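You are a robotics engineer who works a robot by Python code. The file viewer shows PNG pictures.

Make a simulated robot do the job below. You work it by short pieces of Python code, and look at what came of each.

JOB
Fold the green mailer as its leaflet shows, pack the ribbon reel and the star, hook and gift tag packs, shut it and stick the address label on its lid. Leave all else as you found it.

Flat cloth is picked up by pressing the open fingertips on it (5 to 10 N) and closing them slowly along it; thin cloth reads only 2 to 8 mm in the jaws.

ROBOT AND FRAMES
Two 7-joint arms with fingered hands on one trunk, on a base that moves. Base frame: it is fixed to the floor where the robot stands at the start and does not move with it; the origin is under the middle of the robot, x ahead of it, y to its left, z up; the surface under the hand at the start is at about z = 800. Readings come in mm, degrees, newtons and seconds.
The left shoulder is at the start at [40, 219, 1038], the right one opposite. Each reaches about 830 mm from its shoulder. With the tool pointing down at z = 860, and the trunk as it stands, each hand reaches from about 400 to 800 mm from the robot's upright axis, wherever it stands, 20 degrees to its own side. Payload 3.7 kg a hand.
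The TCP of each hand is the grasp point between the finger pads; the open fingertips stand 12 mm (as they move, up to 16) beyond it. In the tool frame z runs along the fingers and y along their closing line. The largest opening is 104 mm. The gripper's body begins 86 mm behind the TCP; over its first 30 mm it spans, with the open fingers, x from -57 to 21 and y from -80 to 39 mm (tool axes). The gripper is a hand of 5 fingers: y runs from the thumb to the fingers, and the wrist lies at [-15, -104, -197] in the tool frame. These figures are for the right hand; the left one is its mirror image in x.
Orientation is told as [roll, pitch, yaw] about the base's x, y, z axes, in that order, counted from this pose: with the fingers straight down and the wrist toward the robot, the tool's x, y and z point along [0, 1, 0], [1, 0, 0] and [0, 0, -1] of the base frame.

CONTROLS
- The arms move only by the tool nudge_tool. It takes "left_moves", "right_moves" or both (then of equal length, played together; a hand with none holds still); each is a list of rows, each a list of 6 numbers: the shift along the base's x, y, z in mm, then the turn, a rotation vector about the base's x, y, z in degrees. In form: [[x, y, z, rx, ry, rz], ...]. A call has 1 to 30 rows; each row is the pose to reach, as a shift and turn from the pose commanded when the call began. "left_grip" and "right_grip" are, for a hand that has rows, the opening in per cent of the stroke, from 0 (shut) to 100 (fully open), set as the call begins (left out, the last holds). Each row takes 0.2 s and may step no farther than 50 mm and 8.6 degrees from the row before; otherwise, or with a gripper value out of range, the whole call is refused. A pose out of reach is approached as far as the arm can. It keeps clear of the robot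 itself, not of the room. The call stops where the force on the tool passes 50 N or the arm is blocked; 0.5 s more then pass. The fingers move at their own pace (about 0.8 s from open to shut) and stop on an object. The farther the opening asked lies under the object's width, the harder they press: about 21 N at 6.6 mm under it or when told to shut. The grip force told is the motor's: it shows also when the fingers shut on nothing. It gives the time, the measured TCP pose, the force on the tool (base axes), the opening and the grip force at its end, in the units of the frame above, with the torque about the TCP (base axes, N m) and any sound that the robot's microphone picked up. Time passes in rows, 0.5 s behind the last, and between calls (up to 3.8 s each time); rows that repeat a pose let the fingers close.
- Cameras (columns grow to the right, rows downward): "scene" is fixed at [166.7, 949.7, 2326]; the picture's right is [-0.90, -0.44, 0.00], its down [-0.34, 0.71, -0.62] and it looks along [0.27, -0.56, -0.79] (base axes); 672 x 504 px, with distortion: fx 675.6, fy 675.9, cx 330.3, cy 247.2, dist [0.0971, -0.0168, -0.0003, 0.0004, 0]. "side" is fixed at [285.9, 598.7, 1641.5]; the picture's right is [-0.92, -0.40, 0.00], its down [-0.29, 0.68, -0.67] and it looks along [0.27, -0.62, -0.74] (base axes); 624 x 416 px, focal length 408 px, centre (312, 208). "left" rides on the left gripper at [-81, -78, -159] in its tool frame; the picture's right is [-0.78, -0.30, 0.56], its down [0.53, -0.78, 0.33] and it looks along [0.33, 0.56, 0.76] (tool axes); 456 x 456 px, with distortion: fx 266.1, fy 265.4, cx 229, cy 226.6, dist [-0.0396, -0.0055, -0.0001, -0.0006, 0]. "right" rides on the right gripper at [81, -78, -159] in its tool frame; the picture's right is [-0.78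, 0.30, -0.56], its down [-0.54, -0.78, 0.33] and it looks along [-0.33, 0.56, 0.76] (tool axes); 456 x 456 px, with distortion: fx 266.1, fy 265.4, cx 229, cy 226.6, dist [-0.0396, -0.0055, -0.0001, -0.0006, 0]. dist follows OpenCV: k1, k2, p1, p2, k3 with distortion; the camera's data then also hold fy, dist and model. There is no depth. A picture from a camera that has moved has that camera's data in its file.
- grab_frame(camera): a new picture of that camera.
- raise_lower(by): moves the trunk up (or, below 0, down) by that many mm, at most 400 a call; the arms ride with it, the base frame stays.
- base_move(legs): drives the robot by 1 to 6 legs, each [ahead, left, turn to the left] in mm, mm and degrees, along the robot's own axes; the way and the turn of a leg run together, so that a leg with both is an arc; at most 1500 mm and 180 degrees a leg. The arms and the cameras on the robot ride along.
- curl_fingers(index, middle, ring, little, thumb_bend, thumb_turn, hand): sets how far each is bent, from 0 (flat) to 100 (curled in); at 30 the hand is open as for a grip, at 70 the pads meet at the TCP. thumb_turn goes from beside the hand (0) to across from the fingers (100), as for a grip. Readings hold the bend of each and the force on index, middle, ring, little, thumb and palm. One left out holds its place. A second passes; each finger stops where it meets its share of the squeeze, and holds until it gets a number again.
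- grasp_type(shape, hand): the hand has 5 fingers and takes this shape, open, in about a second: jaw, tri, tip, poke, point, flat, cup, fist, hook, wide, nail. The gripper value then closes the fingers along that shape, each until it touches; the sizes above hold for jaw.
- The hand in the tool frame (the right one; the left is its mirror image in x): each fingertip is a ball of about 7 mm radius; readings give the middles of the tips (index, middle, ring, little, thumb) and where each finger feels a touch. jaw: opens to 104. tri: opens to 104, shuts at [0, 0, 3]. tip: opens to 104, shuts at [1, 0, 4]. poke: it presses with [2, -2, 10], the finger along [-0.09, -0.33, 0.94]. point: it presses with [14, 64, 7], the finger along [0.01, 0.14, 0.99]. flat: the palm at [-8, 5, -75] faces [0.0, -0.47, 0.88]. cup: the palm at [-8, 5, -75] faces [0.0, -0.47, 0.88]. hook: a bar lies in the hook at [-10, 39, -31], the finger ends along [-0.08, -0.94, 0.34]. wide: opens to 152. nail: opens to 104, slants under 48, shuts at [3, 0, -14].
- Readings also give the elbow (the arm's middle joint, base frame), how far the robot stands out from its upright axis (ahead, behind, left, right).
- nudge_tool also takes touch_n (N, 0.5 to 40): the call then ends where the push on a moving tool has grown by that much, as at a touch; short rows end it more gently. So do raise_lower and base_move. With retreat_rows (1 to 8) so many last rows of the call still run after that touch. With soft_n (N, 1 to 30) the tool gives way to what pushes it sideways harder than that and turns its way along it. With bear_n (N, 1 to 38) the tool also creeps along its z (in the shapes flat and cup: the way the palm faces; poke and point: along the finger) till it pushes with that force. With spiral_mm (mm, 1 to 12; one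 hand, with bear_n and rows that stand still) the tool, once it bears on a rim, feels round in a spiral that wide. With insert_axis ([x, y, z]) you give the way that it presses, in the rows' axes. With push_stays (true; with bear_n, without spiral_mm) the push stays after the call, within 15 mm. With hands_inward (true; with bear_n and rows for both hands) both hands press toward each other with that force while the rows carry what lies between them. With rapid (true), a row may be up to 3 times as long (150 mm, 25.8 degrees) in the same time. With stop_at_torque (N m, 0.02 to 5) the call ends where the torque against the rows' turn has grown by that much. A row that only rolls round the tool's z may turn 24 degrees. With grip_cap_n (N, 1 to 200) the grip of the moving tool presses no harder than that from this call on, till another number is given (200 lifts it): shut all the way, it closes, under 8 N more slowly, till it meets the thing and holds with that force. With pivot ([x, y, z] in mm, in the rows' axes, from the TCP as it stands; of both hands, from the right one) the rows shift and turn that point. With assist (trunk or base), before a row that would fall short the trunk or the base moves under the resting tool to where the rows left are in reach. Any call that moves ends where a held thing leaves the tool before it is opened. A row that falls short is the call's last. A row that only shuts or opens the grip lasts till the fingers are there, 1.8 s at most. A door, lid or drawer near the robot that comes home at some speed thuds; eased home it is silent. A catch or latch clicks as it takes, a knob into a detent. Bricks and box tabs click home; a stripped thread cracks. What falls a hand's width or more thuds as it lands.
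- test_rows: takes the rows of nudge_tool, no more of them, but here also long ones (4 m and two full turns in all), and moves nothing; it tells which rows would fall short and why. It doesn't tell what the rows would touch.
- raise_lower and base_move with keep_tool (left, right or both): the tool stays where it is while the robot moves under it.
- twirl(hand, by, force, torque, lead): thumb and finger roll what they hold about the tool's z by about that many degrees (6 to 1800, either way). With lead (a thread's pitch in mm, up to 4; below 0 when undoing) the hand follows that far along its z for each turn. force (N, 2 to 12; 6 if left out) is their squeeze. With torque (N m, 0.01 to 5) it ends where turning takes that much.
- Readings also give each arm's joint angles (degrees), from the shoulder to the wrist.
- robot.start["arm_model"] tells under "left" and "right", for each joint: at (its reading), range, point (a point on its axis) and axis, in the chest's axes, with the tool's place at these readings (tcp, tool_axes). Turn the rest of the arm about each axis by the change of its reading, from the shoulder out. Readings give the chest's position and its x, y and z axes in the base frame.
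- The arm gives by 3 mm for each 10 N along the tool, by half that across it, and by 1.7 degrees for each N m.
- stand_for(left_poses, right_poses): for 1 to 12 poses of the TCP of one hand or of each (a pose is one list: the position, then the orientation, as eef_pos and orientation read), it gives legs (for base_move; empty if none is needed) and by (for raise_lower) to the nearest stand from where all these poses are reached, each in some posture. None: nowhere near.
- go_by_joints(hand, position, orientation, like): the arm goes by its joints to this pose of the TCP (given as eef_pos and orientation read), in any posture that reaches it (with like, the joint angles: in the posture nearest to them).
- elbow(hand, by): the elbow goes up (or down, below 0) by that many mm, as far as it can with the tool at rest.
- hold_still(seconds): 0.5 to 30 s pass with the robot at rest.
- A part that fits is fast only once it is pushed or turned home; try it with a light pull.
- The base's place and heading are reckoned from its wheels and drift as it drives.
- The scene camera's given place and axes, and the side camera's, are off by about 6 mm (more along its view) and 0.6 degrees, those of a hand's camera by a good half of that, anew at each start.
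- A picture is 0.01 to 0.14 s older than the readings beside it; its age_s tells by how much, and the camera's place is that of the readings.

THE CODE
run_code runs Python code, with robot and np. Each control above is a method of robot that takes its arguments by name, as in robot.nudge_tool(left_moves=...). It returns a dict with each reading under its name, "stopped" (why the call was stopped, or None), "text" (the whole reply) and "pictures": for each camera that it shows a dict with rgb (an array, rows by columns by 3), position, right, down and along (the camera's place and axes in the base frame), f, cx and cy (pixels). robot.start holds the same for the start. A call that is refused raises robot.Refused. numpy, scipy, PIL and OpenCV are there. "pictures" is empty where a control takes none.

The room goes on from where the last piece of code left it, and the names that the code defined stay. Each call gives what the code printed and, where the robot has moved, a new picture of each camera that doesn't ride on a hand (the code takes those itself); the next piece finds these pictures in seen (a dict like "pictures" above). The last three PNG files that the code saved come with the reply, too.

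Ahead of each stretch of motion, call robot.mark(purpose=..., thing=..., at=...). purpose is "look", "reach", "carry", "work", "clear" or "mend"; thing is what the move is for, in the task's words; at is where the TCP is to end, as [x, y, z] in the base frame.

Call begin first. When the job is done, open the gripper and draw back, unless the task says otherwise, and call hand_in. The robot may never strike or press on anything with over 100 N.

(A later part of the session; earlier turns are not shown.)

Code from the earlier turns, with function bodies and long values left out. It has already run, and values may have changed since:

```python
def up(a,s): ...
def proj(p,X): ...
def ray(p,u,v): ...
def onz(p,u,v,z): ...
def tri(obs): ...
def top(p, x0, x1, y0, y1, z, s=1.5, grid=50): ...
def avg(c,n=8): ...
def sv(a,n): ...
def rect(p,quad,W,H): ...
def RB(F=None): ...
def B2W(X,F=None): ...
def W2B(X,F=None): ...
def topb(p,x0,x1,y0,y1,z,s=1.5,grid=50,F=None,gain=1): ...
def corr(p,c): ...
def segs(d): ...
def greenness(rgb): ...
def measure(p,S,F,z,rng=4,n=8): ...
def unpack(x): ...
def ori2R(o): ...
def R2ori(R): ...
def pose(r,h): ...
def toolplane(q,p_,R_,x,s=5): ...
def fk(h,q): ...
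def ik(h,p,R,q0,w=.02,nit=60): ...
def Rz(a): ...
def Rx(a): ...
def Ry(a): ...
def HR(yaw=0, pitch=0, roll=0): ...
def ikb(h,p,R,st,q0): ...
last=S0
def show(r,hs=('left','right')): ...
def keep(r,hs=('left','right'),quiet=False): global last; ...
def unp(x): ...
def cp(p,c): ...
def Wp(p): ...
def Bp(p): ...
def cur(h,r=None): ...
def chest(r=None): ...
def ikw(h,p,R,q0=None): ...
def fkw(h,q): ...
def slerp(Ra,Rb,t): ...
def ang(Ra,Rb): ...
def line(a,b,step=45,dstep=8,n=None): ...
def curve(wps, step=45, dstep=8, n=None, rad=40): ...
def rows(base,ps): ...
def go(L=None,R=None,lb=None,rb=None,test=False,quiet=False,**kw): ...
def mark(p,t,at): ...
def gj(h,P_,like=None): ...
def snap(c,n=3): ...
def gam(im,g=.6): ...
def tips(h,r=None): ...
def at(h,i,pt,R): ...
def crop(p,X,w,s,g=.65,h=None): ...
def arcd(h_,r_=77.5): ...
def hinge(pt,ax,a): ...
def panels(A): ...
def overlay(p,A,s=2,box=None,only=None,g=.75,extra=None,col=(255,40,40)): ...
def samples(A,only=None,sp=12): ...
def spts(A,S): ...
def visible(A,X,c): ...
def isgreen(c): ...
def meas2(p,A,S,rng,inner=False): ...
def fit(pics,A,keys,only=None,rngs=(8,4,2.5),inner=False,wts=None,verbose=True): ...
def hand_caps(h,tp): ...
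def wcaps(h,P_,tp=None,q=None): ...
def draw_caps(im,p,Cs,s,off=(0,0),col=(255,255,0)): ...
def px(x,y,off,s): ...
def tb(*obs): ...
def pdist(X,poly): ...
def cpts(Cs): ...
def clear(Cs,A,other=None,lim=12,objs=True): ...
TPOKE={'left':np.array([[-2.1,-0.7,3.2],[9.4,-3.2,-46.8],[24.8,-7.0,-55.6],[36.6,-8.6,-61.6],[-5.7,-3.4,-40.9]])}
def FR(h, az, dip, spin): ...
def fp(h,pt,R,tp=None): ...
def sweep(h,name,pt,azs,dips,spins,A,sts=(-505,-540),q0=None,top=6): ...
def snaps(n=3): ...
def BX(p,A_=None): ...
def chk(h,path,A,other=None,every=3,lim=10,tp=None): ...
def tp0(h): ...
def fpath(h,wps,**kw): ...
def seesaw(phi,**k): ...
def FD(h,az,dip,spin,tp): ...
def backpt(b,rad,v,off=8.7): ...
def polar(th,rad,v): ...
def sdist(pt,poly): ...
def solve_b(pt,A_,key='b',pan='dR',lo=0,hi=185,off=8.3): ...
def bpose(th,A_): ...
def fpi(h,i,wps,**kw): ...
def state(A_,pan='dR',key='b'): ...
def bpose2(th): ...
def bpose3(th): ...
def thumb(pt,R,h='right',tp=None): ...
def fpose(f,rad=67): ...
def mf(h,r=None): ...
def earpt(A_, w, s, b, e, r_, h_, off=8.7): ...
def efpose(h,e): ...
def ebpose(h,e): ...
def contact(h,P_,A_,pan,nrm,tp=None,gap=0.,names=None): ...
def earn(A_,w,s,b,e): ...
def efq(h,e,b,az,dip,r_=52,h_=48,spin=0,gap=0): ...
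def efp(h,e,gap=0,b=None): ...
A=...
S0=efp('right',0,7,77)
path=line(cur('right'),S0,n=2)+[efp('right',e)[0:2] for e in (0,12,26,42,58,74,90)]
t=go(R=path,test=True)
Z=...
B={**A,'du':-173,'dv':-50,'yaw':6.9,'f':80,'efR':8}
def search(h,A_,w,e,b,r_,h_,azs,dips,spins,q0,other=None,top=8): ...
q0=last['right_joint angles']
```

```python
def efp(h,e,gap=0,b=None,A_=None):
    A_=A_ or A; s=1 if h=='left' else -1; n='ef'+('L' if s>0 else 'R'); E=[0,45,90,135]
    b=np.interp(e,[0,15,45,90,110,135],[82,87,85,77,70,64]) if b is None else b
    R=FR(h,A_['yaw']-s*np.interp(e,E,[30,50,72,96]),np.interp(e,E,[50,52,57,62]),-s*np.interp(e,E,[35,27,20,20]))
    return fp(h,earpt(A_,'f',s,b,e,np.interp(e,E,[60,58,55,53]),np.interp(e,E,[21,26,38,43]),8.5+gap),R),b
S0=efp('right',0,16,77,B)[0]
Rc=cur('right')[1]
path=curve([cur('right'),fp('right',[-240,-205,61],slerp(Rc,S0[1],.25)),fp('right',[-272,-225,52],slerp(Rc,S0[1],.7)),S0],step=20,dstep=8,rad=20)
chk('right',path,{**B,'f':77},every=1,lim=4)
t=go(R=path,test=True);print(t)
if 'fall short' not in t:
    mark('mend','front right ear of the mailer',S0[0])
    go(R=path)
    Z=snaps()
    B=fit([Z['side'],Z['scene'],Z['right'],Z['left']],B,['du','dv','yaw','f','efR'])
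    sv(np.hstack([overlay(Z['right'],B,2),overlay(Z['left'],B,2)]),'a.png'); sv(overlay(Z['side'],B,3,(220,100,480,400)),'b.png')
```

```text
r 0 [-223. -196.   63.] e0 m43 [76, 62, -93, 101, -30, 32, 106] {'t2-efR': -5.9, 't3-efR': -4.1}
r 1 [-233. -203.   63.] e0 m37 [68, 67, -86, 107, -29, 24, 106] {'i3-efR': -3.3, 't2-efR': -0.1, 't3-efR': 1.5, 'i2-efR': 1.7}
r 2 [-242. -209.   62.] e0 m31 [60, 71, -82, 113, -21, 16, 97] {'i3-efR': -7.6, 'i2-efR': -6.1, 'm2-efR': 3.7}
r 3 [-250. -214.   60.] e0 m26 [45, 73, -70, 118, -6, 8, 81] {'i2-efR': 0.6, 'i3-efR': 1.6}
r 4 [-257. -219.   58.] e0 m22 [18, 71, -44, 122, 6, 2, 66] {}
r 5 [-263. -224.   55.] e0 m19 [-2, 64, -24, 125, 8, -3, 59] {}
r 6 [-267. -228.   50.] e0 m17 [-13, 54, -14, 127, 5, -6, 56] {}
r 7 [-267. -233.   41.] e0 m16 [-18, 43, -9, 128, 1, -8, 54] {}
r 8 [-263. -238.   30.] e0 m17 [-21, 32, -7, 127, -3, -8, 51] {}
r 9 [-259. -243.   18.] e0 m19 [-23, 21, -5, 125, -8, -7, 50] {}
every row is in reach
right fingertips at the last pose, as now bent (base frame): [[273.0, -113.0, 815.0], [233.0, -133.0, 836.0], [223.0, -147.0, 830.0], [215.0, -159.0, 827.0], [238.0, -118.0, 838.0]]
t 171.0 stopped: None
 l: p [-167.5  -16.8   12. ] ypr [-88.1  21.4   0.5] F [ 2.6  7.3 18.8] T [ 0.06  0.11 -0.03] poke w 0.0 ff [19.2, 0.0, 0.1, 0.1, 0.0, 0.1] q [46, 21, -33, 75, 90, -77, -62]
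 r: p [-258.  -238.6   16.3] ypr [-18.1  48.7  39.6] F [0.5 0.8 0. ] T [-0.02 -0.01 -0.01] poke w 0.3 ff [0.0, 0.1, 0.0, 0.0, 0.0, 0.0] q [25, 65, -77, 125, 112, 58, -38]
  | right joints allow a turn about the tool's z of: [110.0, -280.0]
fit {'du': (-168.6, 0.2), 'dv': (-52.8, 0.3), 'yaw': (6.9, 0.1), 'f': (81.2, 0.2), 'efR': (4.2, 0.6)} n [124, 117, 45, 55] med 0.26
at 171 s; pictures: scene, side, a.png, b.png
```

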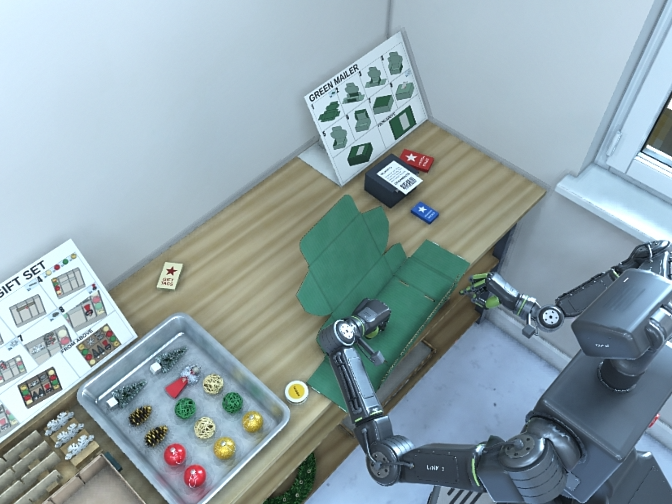

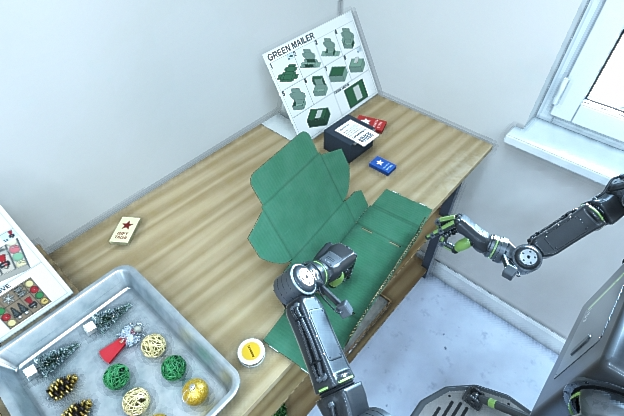

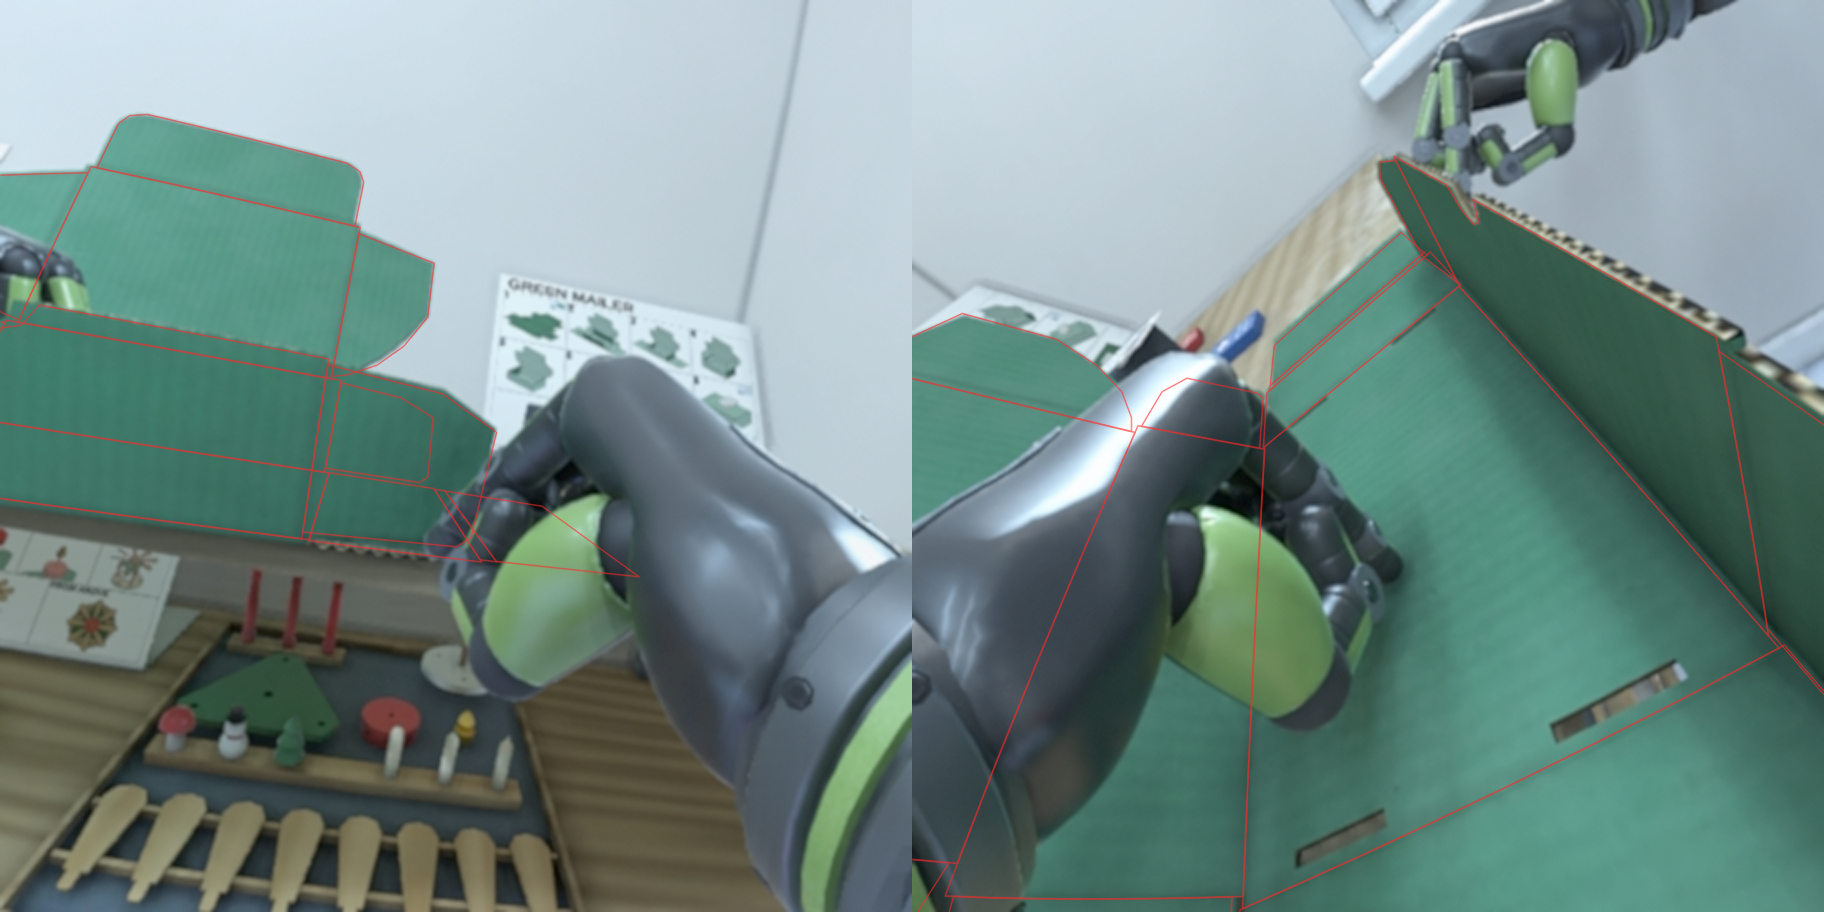

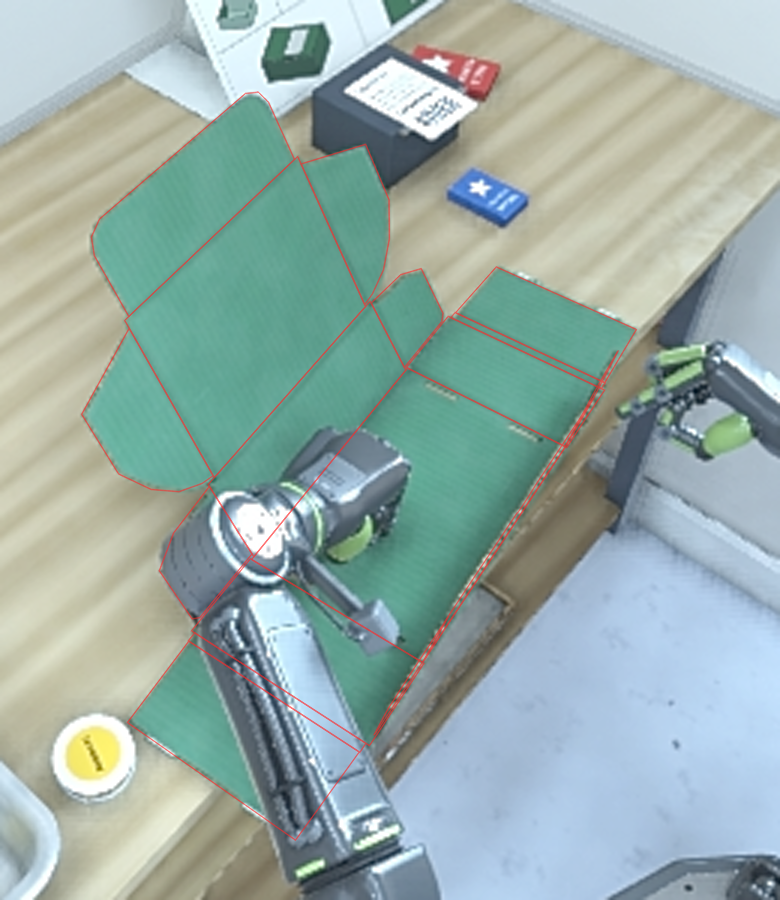

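```python
A=dict(B)
es=[0,12,26,42,58,74]
bs=[83,89,90,89,86,83]
path=[efp('right',e,0,b)[0] for e,b in zip(es,bs)]
path=line(cur('right'),path[0],step=20)+path[1:]
print([p[0].round() for p in path])
t=go(R=path,test=True);print(t)
if 'fall short' not in t:
    mark('work','front right ear of the mailer',path[-1][0])
    go(R=path,touch_n=5)
    Z=snaps()
    B=fit([Z['side'],Z['scene'],Z['right'],Z['left']],{**A,'efR':74,'f':83},['du','dv','yaw','f','efR'])
    sv(np.hstack([overlay(Z['right'],B,2),overlay(Z['left'],B,2)]),'a.png'); sv(overlay(Z['side'],B,3,(220,100,480,400)),'b.png')
```

```text
[array([-247., -241.,   19.]), array([-237., -243.,   23.]), array([-222., -242.,   25.]), array([-208., -237.,   27.]), array([-194., -227.,   29.]), array([-185., -215.,   36.]), array([-181., -200.,   43.])]
every row is in reach
right fingertips at the last pose, as now bent (base frame): [[360.0, -101.0, 844.0], [339.0, -142.0, 867.0], [342.0, -160.0, 864.0], [344.0, -174.0, 863.0], [333.0, -127.0, 868.0]]
Traceback (most recent call last):
  File "code82", line 10, in <module>
    go(R=path,touch_n=5)
    ~~^^^^^^^^^^^^^^^^^^
  File "code13", line 47, in go
    return keep(robot.nudge_tool(**a,**kw),quiet=quiet)
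                ~~~~~~~~~~~~~~~~^^^^^^^^^^
Refused: row 5 steps farther than a row can; nothing moved
at 171 s; pictures: scene, side
```

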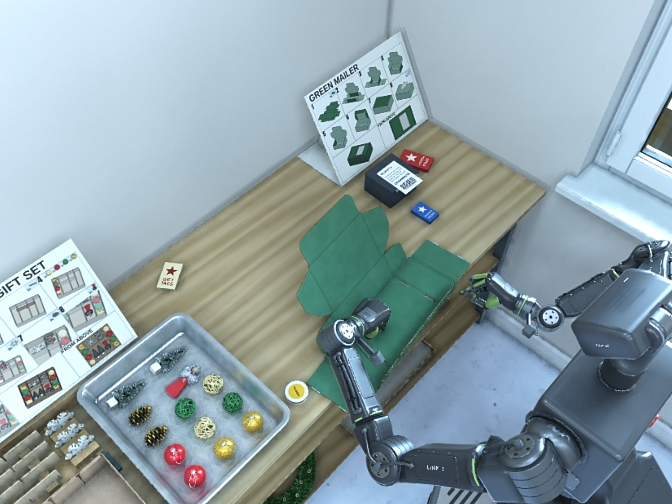

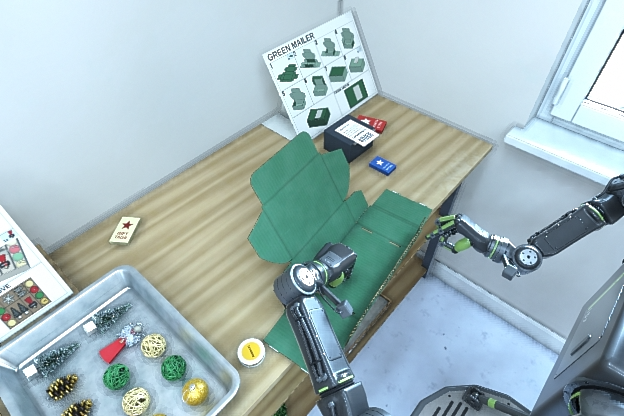

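```python
def fine(h,path,step=45,dstep=8):
    out=[];a=cur(h)
    for b in path: out+=line(a,b,step,dstep);a=b
    return out
es=[0,12,24,36,48,60,72]
bs=[83,89,90,89,88,86,83]
path=fine('right',[efp('right',e,0,b)[0] for e,b in zip(es,bs)],20)
mark('work','front right ear of the mailer',path[-1][0])
go(R=path,touch_n=5)
Z=snaps()
B=fit([Z['side'],Z['scene'],Z['right'],Z['left']],{**A,'efR':72,'f':83},['du','dv','yaw','f','efR'])
sv(np.hstack([overlay(Z['right'],B,2),overlay(Z['left'],B,2)]),'a.png'); sv(overlay(Z['side'],B,3,(220,100,480,400)),'b.png')
```

```text
t 175.5 stopped: None
 l: p [-166.3  -20.6   11.7] ypr [-88.3  21.9   0.5] F [-0.6  1.1 21.1] T [-0.18  0.1  -0.01] poke w 0.0 ff [20.4, 0.1, 0.0, 0.0, 0.0, 0.0] q [46, 20, -33, 75, 90, -76, -62]
 r: p [-180.8 -204.1   42.9] ypr [34.6 50.3 26.1] F [ 0.4 -1.  -0.8] T [-0.01 -0.03 -0.02] poke w 0.3 ff [0.7, 0.0, 0.1, 0.0, 0.0, 0.1] q [63, 61, -95, 95, 40, 31, 46]
  | right joints allow a turn about the tool's z of: [20.0, -270.0]
fit {'du': (-168.0, 0.2), 'dv': (-60.7, 0.3), 'yaw': (7.6, 0.1), 'f': (78.9, 0.3), 'efR': (72.5, 1.6)} n [147, 125, 46, 31] med 0.49
at 176 s; pictures: scene, side, a.png, b.png
```

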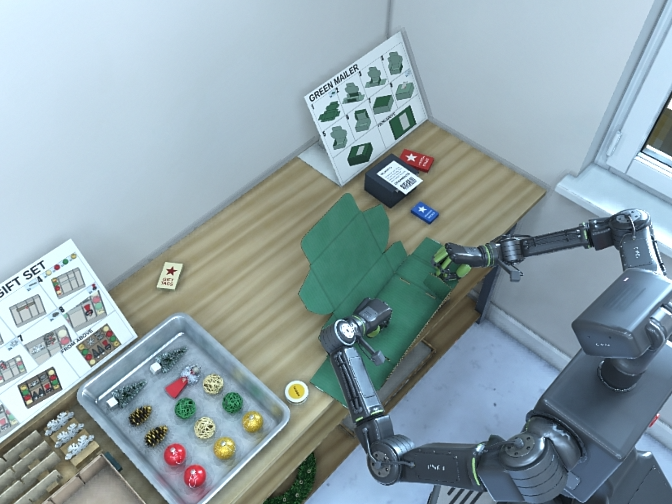

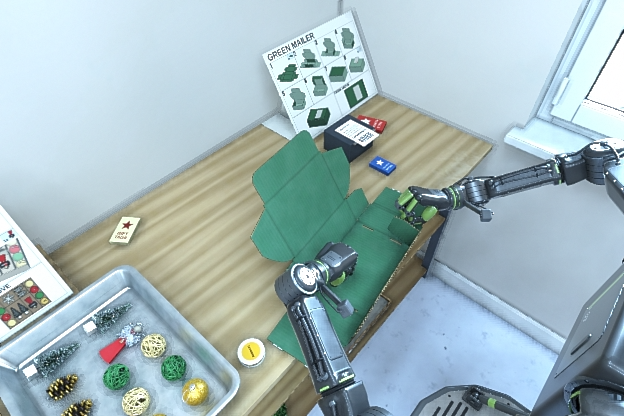

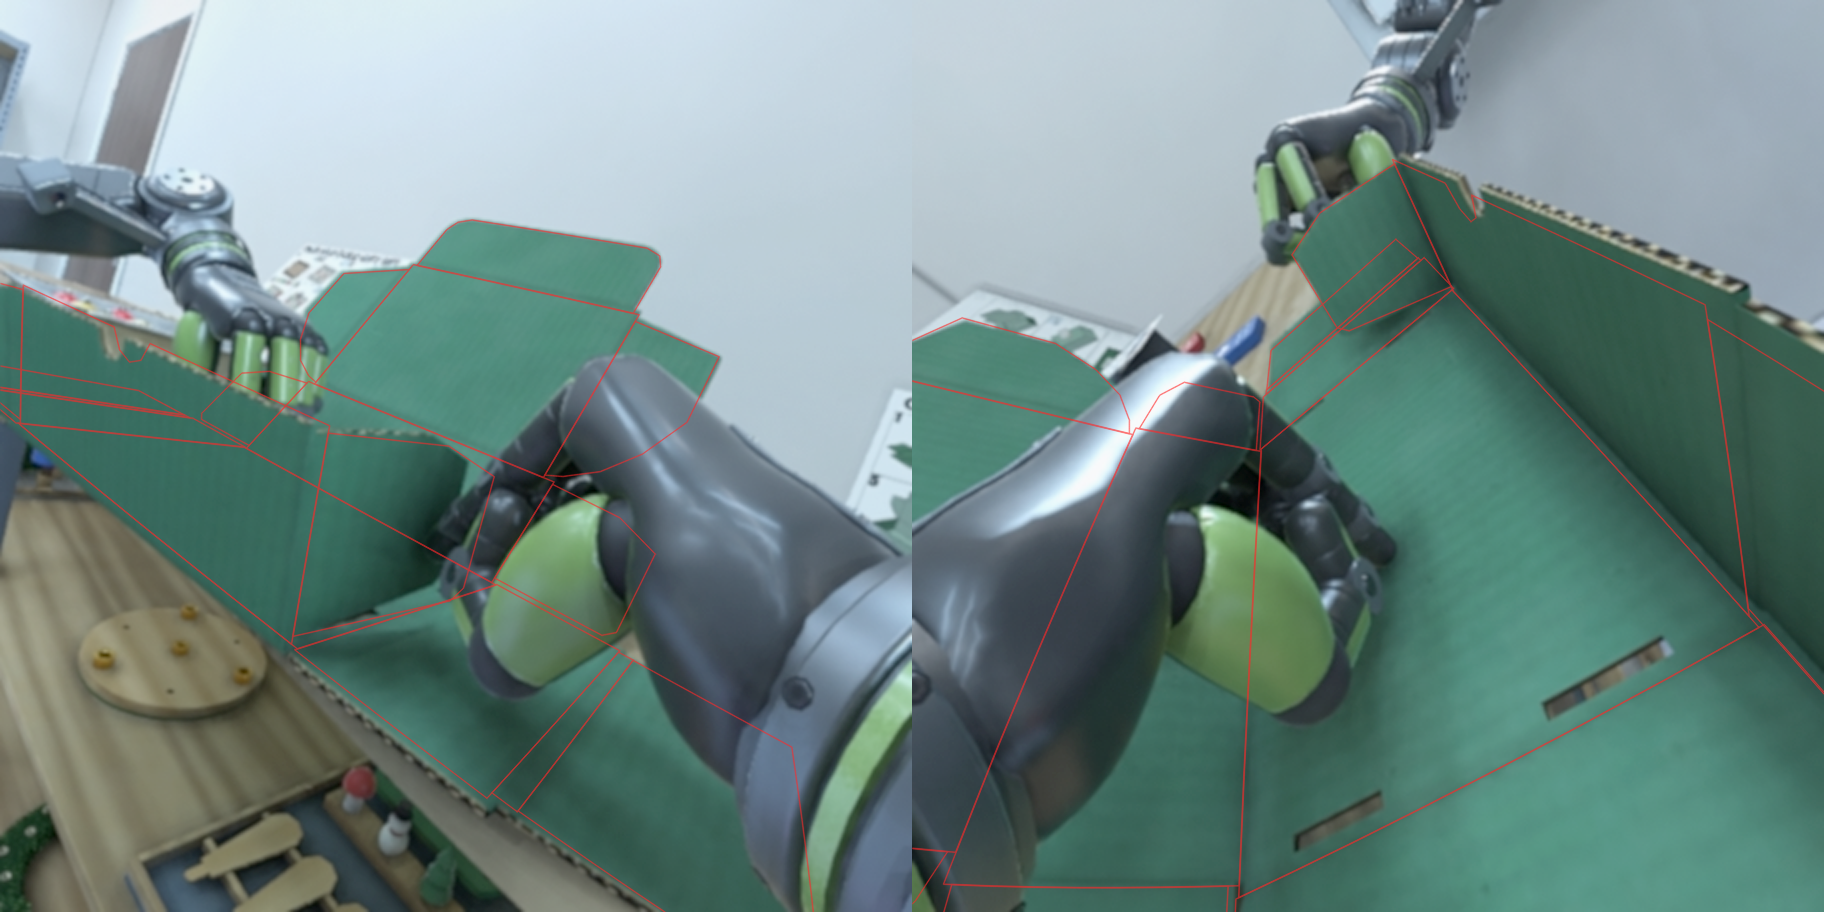

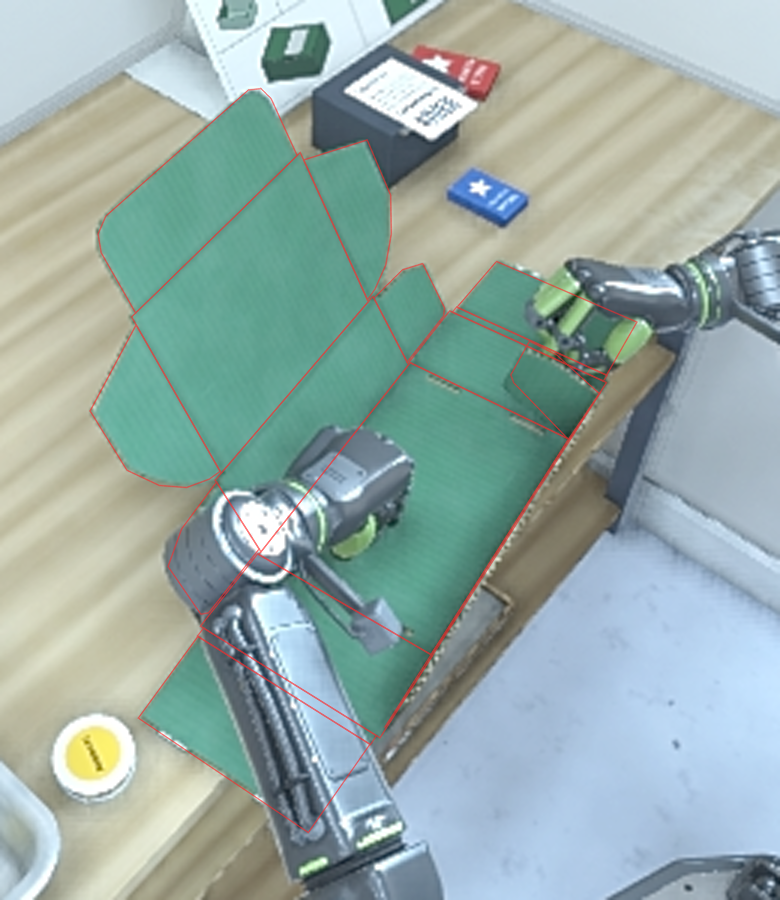

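```python
A=dict(B); A['dv']=-59.5
def ebp(h,e,gap=0,b=None,A_=None):
    A_=A_ or A; s=1 if h=='left' else -1
    b=np.interp(e,[0,12,35,60,90,115,138],[62,76,74,68,58,51,47]) if b is None else b
    pt=earpt(A_,'b',s,b,e,np.interp(e,[0,40,135],[58,57,54]),np.interp(e,[0,20,135],[44,38,38]),8.5+gap)
    return fp(h,pt,FR(h,A_['yaw']-s*np.interp(e,[0,138],[86,84]),np.interp(e,[0,40,138],[30,30,35]),-s*125)),b
q=last['right_joint angles']; OL=wcaps('left',cur('left'))
for e in (90,105,120,135):
    P_,b=efp('right',e); q,er,m,_=ikw('right',*P_,q)
    print('f',e,round(b),P_[0].round(),'e%.0f m%.0f'%(er,m),q.round(),clear(wcaps('right',P_,q=q),{**A,'f':b,'efR':e},OL,lim=12))
for e,g,b in ((0,12,57.5),(0,0,None),(12,0,None),(35,0,None),(60,0,None),(90,0,None),(115,0,None),(135,0,None)):
    P_,b=ebp('right',e,g,b); q,er,m,_=ikw('right',*P_,q)
    print('b',e,round(b),P_[0].round(),'e%.0f m%.0f'%(er,m),q.round(),clear(wcaps('right',P_,q=q),{**A,'b':b,'ebR':e,'efR':72},OL,lim=12))
```

```text
f 90 77 [-182. -192.   53.] e0 m58 [ 57.  56. -80.  86.   4.  39.  76.] {'i3-efR': 0.4, 'i2-efR': 3.7}
f 105 72 [-189. -178.   58.] e0 m62 [ 57.  52. -76.  82.  -8.  47.  87.] {'i3-efR': 0.4, 'i2-efR': 4.7}
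f 120 68 [-199. -165.   61.] e0 m60 [ 59.  49. -74.  78. -15.  55.  92.] {'i3-efR': 0.5, 'i2-efR': 6.1}
f 135 64 [-211. -155.   61.] e0 m53 [ 61.  45. -75.  74. -19.  62.  94.] {'i3-efR': 0.5, 'i2-efR': 7.7}
b 0 58 [ -28. -222.   28.] e0 m65 [ 64.  42. -72.  78.  59. -37.  99.] {'t2-ebR': 0.3, 't3-ebR': 1.4, 'm2-ebR': 3.9, 'm3-ebR': 4.9, 'l1-table': 6.8, 'l2-table': 7.3, 'l1-iR': 9.9}
b 0 62 [ -41. -223.   36.] e0 m61 [ 54.  40. -55.  83.  54. -45.  94.] {'i3-ebR': 0.3, 'i2-ebR': 0.4, 'm2-ebR': 6.5, 'm3-ebR': 7.5, 't2-ebR': 11.6}
b 12 76 [ -63. -226.   42.] e0 m55 [ 47.  40. -45.  89.  49. -51.  93.] {'i3-ebR': 0.5, 't3-ebR': 5.3, 'i2-ebR': 5.6, 't2-ebR': 6.1, 'm2-ebR': 6.3, 'm3-ebR': 7.3}
b 35 74 [ -84. -223.   45.] e0 m49 [ 40.  39. -37.  95.  45. -56.  93.] {'i3-ebR': 0.7, 't2-ebR': 0.8, 't3-ebR': 2.0, 'm2-ebR': 10.5, 'i2-ebR': 11.0, 'm3-ebR': 11.5}
b 60 68 [ -99. -208.   53.] e0 m44 [ 37.  36. -33. 100.  40. -62.  95.] {'i3-ebR': 0.8, 't2-ebR': 0.9, 't3-ebR': 2.7}
b 90 58 [-102. -181.   63.] e0 m41 [ 38.  32. -33. 103.  35. -68.  97.] {'i3-ebR': 0.9, 't2-ebR': 9.1, 't3-ebR': 10.9}
b 115 51 [ -96. -157.   65.] e0 m43 [ 40.  27. -35. 101.  30. -71.  98.] {'i3-ebR': 0.9}
b 135 48 [ -88. -138.   60.] e0 m44 [ 41.  24. -36.  99.  27. -71.  98.] {'i3-ebR': 0.8}
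at 176 s; pictures: none, as the robot has not moved
```

```python
p1=fine('right',[efp('right',e)[0] for e in (88,104,120,132,137)],20)
E=p1[-1]
S=ebp('right',0,11,57.5)[0]
pre=(S[0]+[0,-42,24],S[1])
p2=curve([E,(E[0]+[8,-6,48],E[1]),fp('right',[-120,-250,105],slerp(E[1],S[1],.6)),pre,S],step=35,dstep=8.2,rad=30)
chk('right',p2,{**A,'f':80,'efR':72},other=[cur('left')],every=1,lim=8)
print(len(p1),len(p2)); print(go(R=p1+p2,test=True))
```

```text
r 0 [-205. -159.   95.] e0 m54 [69, 47, -83, 76, -13, 61, 94] {}
r 1 [-193. -171.  107.] e0 m58 [67, 49, -79, 78, -14, 57, 102] {}
r 2 [-183. -183.  108.] e0 m62 [67, 52, -80, 79, -11, 53, 106] {}
r 3 [-173. -194.  108.] e0 m62 [68, 54, -83, 81, -8, 48, 110] {}
r 4 [-163. -205.  107.] e0 m59 [70, 56, -86, 82, -4, 42, 113] {}
r 5 [-153. -216.  107.] e0 m56 [73, 58, -91, 84, -1, 37, 116] {}
r 6 [-143. -227.  106.] e0 m51 [77, 59, -96, 86, 3, 31, 120] {}
r 7 [-133. -238.  105.] e0 m45 [82, 60, -102, 87, 8, 26, 124] {}
r 8 [-122. -247.  103.] e0 m37 [88, 60, -110, 88, 13, 20, 126] {}
r 9 [-109. -253.   98.] e0 m30 [94, 58, -117, 89, 21, 15, 127] {}
r 10 [ -94. -257.   90.] e0 m23 [98, 55, -124, 88, 32, 11, 126] {}
r 11 [ -78. -258.   81.] e0 m17 [102, 52, -130, 87, 46, 6, 122] {}
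r 12 [ -62. -260.   71.] e0 m13 [104, 47, -134, 85, 62, 3, 115] {}
r 13 [ -46. -261.   62.] e0 m62 [69, 51, -78, 82, 73, -29, 83] {}
r 14 [ -31. -251.   46.] e0 m65 [59, 44, -61, 79, 62, -41, 89] {'i3-ebR': 6.5}
r 15 [ -29. -222.   28.] e0 m60 [53, 37, -52, 78, 53, -46, 90] {'t2-ebR': 1.3, 't3-ebR': 2.3, 'm2-ebR': 3.7, 'm3-ebR': 4.7, 'l1-table': 7.3, 'l2-table': 7.8}
8 16
every row is in reach
right fingertips at the last pose, as now bent (base frame): [[500.0, -167.0, 829.0], [467.0, -201.0, 850.0], [450.0, -206.0, 843.0], [438.0, -212.0, 838.0], [479.0, -194.0, 858.0]]
at 176 s; pictures: scene, side
```

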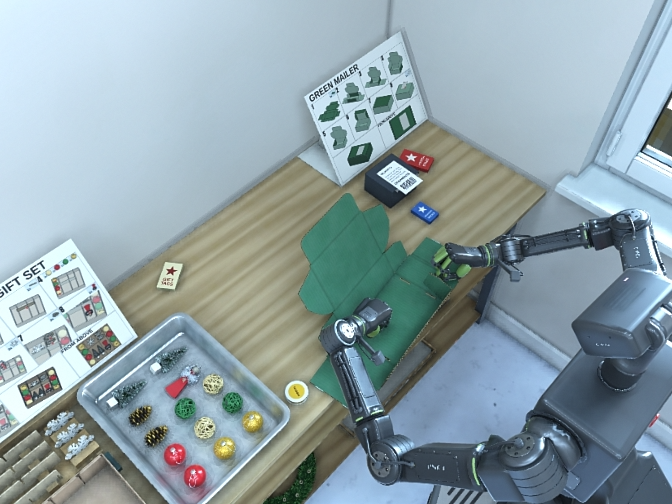

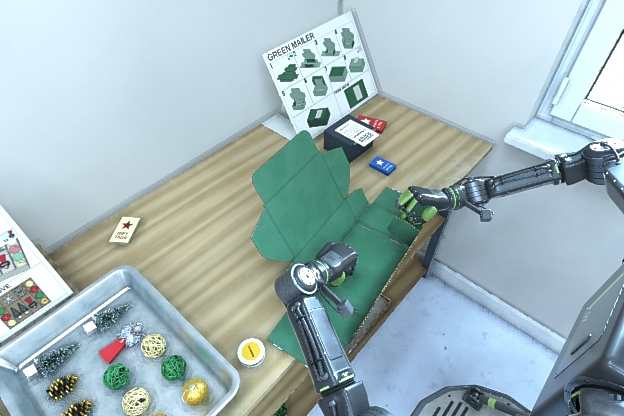

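```python
mark('work','front right ear of the mailer',p1[-1][0])
go(R=p1)
Z1=snaps()
B1=fit([Z1['side'],Z1['scene'],Z1['right'],Z1['left']],{**A,'efR':133,'f':68},['du','dv','yaw','f','efR'])
E=cur('right')
p2=curve([E,(E[0]+[8,-6,48],E[1]),fp('right',[-120,-250,105],slerp(E[1],S[1],.6)),pre],step=35,dstep=8.2,rad=30)
mark('reach','back right ear of the mailer',S[0])
go(R=p2)
Z=snaps()
B=fit([Z['side'],Z['scene'],Z['right'],Z['left']],{**B1,'efR':72,'f':79},['du','dv','yaw','f','efR','b','ebR'])
sv(np.hstack([overlay(Z1['right'],B1,2),overlay(Z1['left'],B1,2)]),'a.png');sv(np.hstack([overlay(Z['right'],B,2),overlay(Z['left'],B,2)]),'b.png'); sv(overlay(Z['side'],B,3,(220,100,480,400)),'c.png')
```

```text
t 178.4 stopped: None
 l: p [-166.9  -23.    12.1] ypr [-88.2  22.    0.4] F [ 0.6 -3.5 19.8] T [-0.16  0.1   0.01] poke w 0.0 ff [20.7, 0.0, 0.0, 0.0, 0.0, 0.0] q [46, 20, -33, 75, 90, -76, -62]
 r: p [-213.4 -153.4   61.5] ypr [76.7 45.2 18.3] F [ 1.  -0.7 -0.6] T [-0.03  0.01 -0.02] poke w 0.3 ff [0.7, 0.1, 0.0, 0.1, 0.0, 0.0] q [83, 44, -113, 76, 11, 60, 74]
  | right joints allow a turn about the tool's z of: [90.0, -280.0]
fit {'du': (-168.0, 0.2), 'dv': (-60.6, 0.3), 'yaw': (7.7, 0.1), 'f': (63.9, 0.5), 'efR': (137.6, 1.8)} n [113, 99, 57, 36] med 0.5
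t 182.7 stopped: None
 l: p [-166.9  -23.    12.1] ypr [-88.2  22.    0.2] F [ 0.2 -3.2 19.9] T [-0.14  0.09  0.01] poke w 0.0 ff [21.0, 0.0, 0.0, 0.1, 0.1, 0.1] q [46, 20, -33, 74, 90, -76, -62]
 r: p [ -29.2 -262.7   53.2] ypr [-31.9 -17.9  53.4] F [ 0.4  0.3 -0.7] T [ 0.02 -0.    0.01] poke w 0.3 ff [0.0, 0.0, 0.1, 0.1, 0.0, 0.0] q [107, 37, -142, 79, 93, -4, 106]
  | right joints allow a turn about the tool's z of: [80.0, -90.0]
fit {'du': (-168.4, 0.3), 'dv': (-61.7, 0.3), 'yaw': (7.6, 0.1), 'f': (64.8, 0.5), 'efR': (69.6, 1.6), 'b': (56.6, 0.1), 'ebR': (0.3, 0.8)} n [124, 107, 6, 40] med 0.26
at 183 s; pictures: scene, side, a.png, b.png, c.png
```

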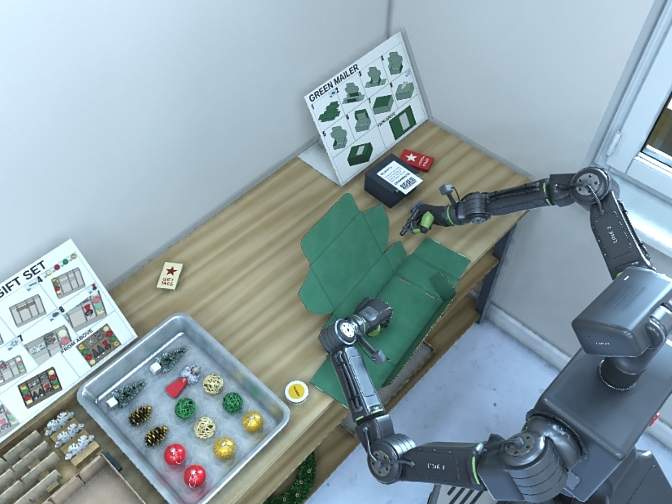

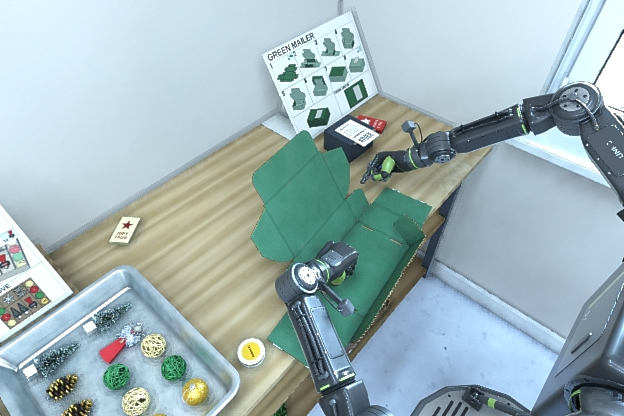

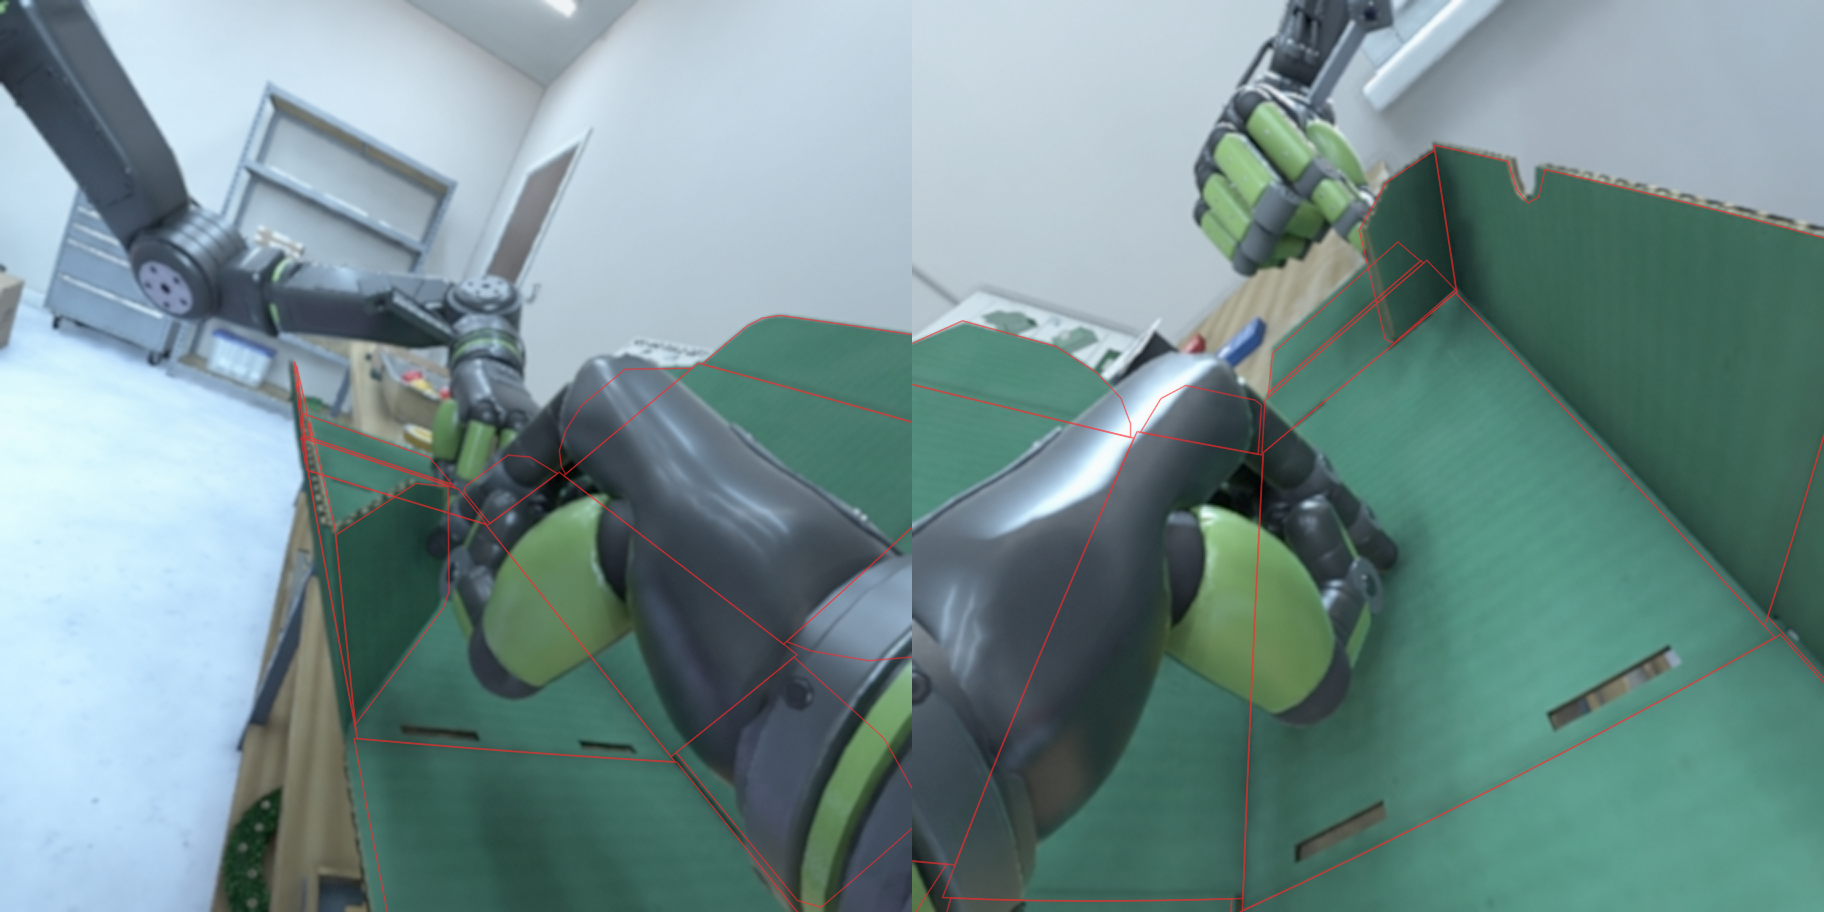

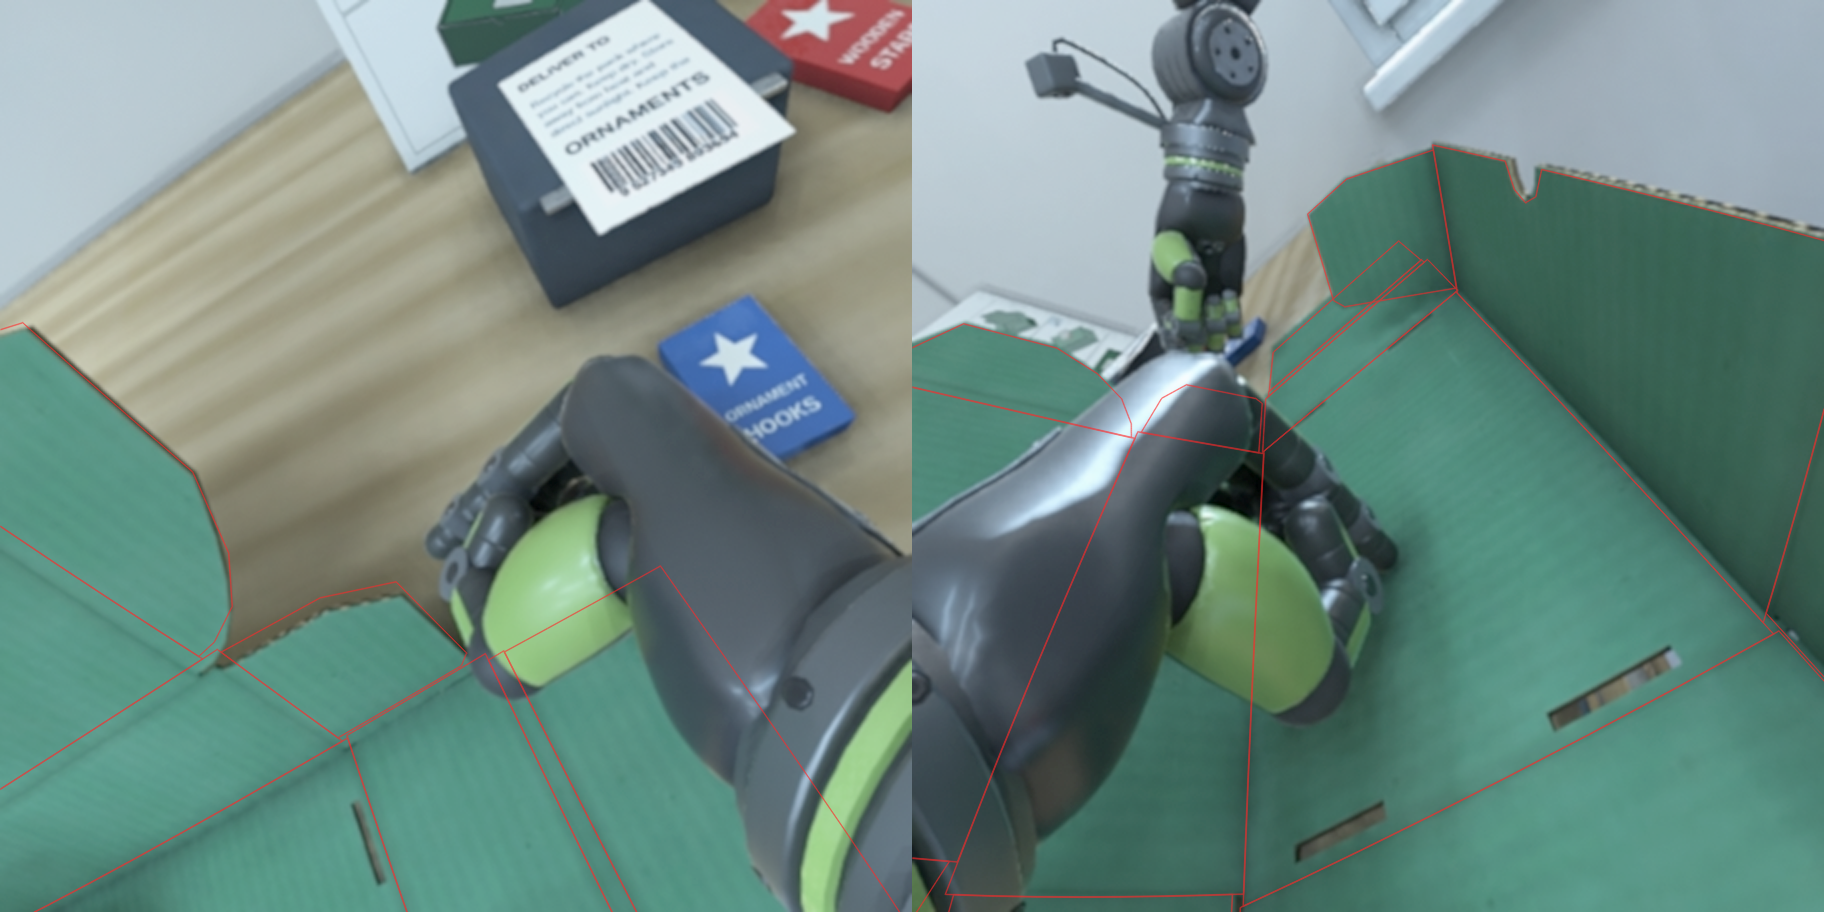

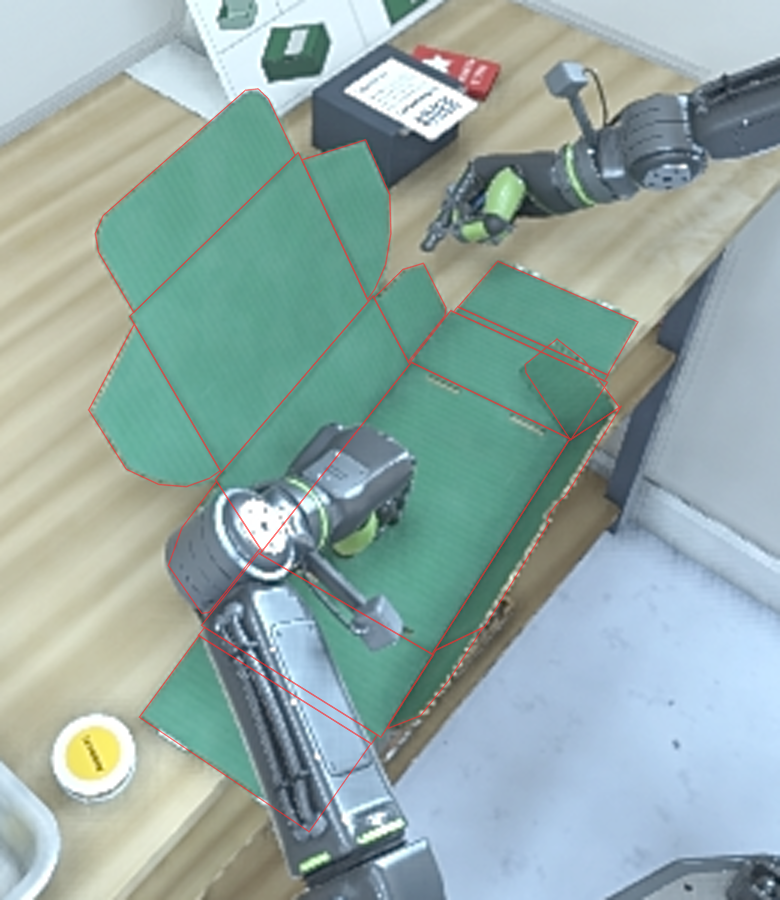

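```python
A=dict(B); A['ebR']=0
S=ebp('right',0,11,56.6)[0]
path=fine('right',[S]+[ebp('right',e)[0] for e in (0,12,28,44,60,76)],22)
print([p[0].round() for p in path])
t=go(R=path,test=True);print(t)
if 'fall short' not in t:
    mark('work','back right ear of the mailer',path[-1][0])
    go(R=path)
    Z=snaps()
    B=fit([Z['side'],Z['scene'],Z['right'],Z['left']],{**A,'ebR':76,'b':63},['du','dv','yaw','b','ebR','l'])
    sv(np.hstack([overlay(Z['right'],B,2),overlay(Z['left'],B,2)]),'a.png'); sv(overlay(Z['side'],B,3,(220,100,480,400)),'b.png')
```

```text
[array([ -29., -250.,   45.]), array([ -29., -237.,   36.]), array([ -29., -224.,   27.]), array([ -42., -226.,   36.]), array([ -52., -227.,   39.]), array([ -63., -229.,   42.]), array([ -79., -227.,   43.]), array([ -91., -221.,   48.]), array([ -99., -211.,   53.]), array([-103., -197.,   59.])]
every row is in reach
right fingertips at the last pose, as now bent (base frame): [[439.0, -123.0, 859.0], [404.0, -155.0, 880.0], [388.0, -160.0, 874.0], [375.0, -165.0, 869.0], [417.0, -148.0, 888.0]]
t 185.3 stopped: None
 l: p [-166.6  -22.2   11.1] ypr [-88.2  22.    0.3] F [ 2.2 -4.8 21.2] T [-0.15  0.1   0.02] poke w 0.0 ff [19.9, 0.0, 0.1, 0.0, 0.0, 0.0] q [46, 20, -33, 75, 90, -76, -62]
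 r: p [-100.8 -197.7   58.7] ypr [-34.  -16.4  52.2] F [ 0.6 -2.   0. ] T [-0.02 -0.01  0.02] poke w 0.3 ff [1.1, 0.1, 0.0, 0.0, 0.0, 0.1] q [92, 49, -111, 103, 40, -35, 143]
  | right joints allow a turn about the tool's z of: [140.0, -360.0]
fit {'du': (-169.5, 0.3), 'dv': (-61.8, 0.3), 'yaw': (7.5, 0.1), 'b': (59.2, 0.6), 'ebR': (71.2, 1.9), 'l': (3.6, 0.8)} n [105, 88, 29, 32] med 0.43
at 185 s; pictures: scene, side, a.png, b.png
```

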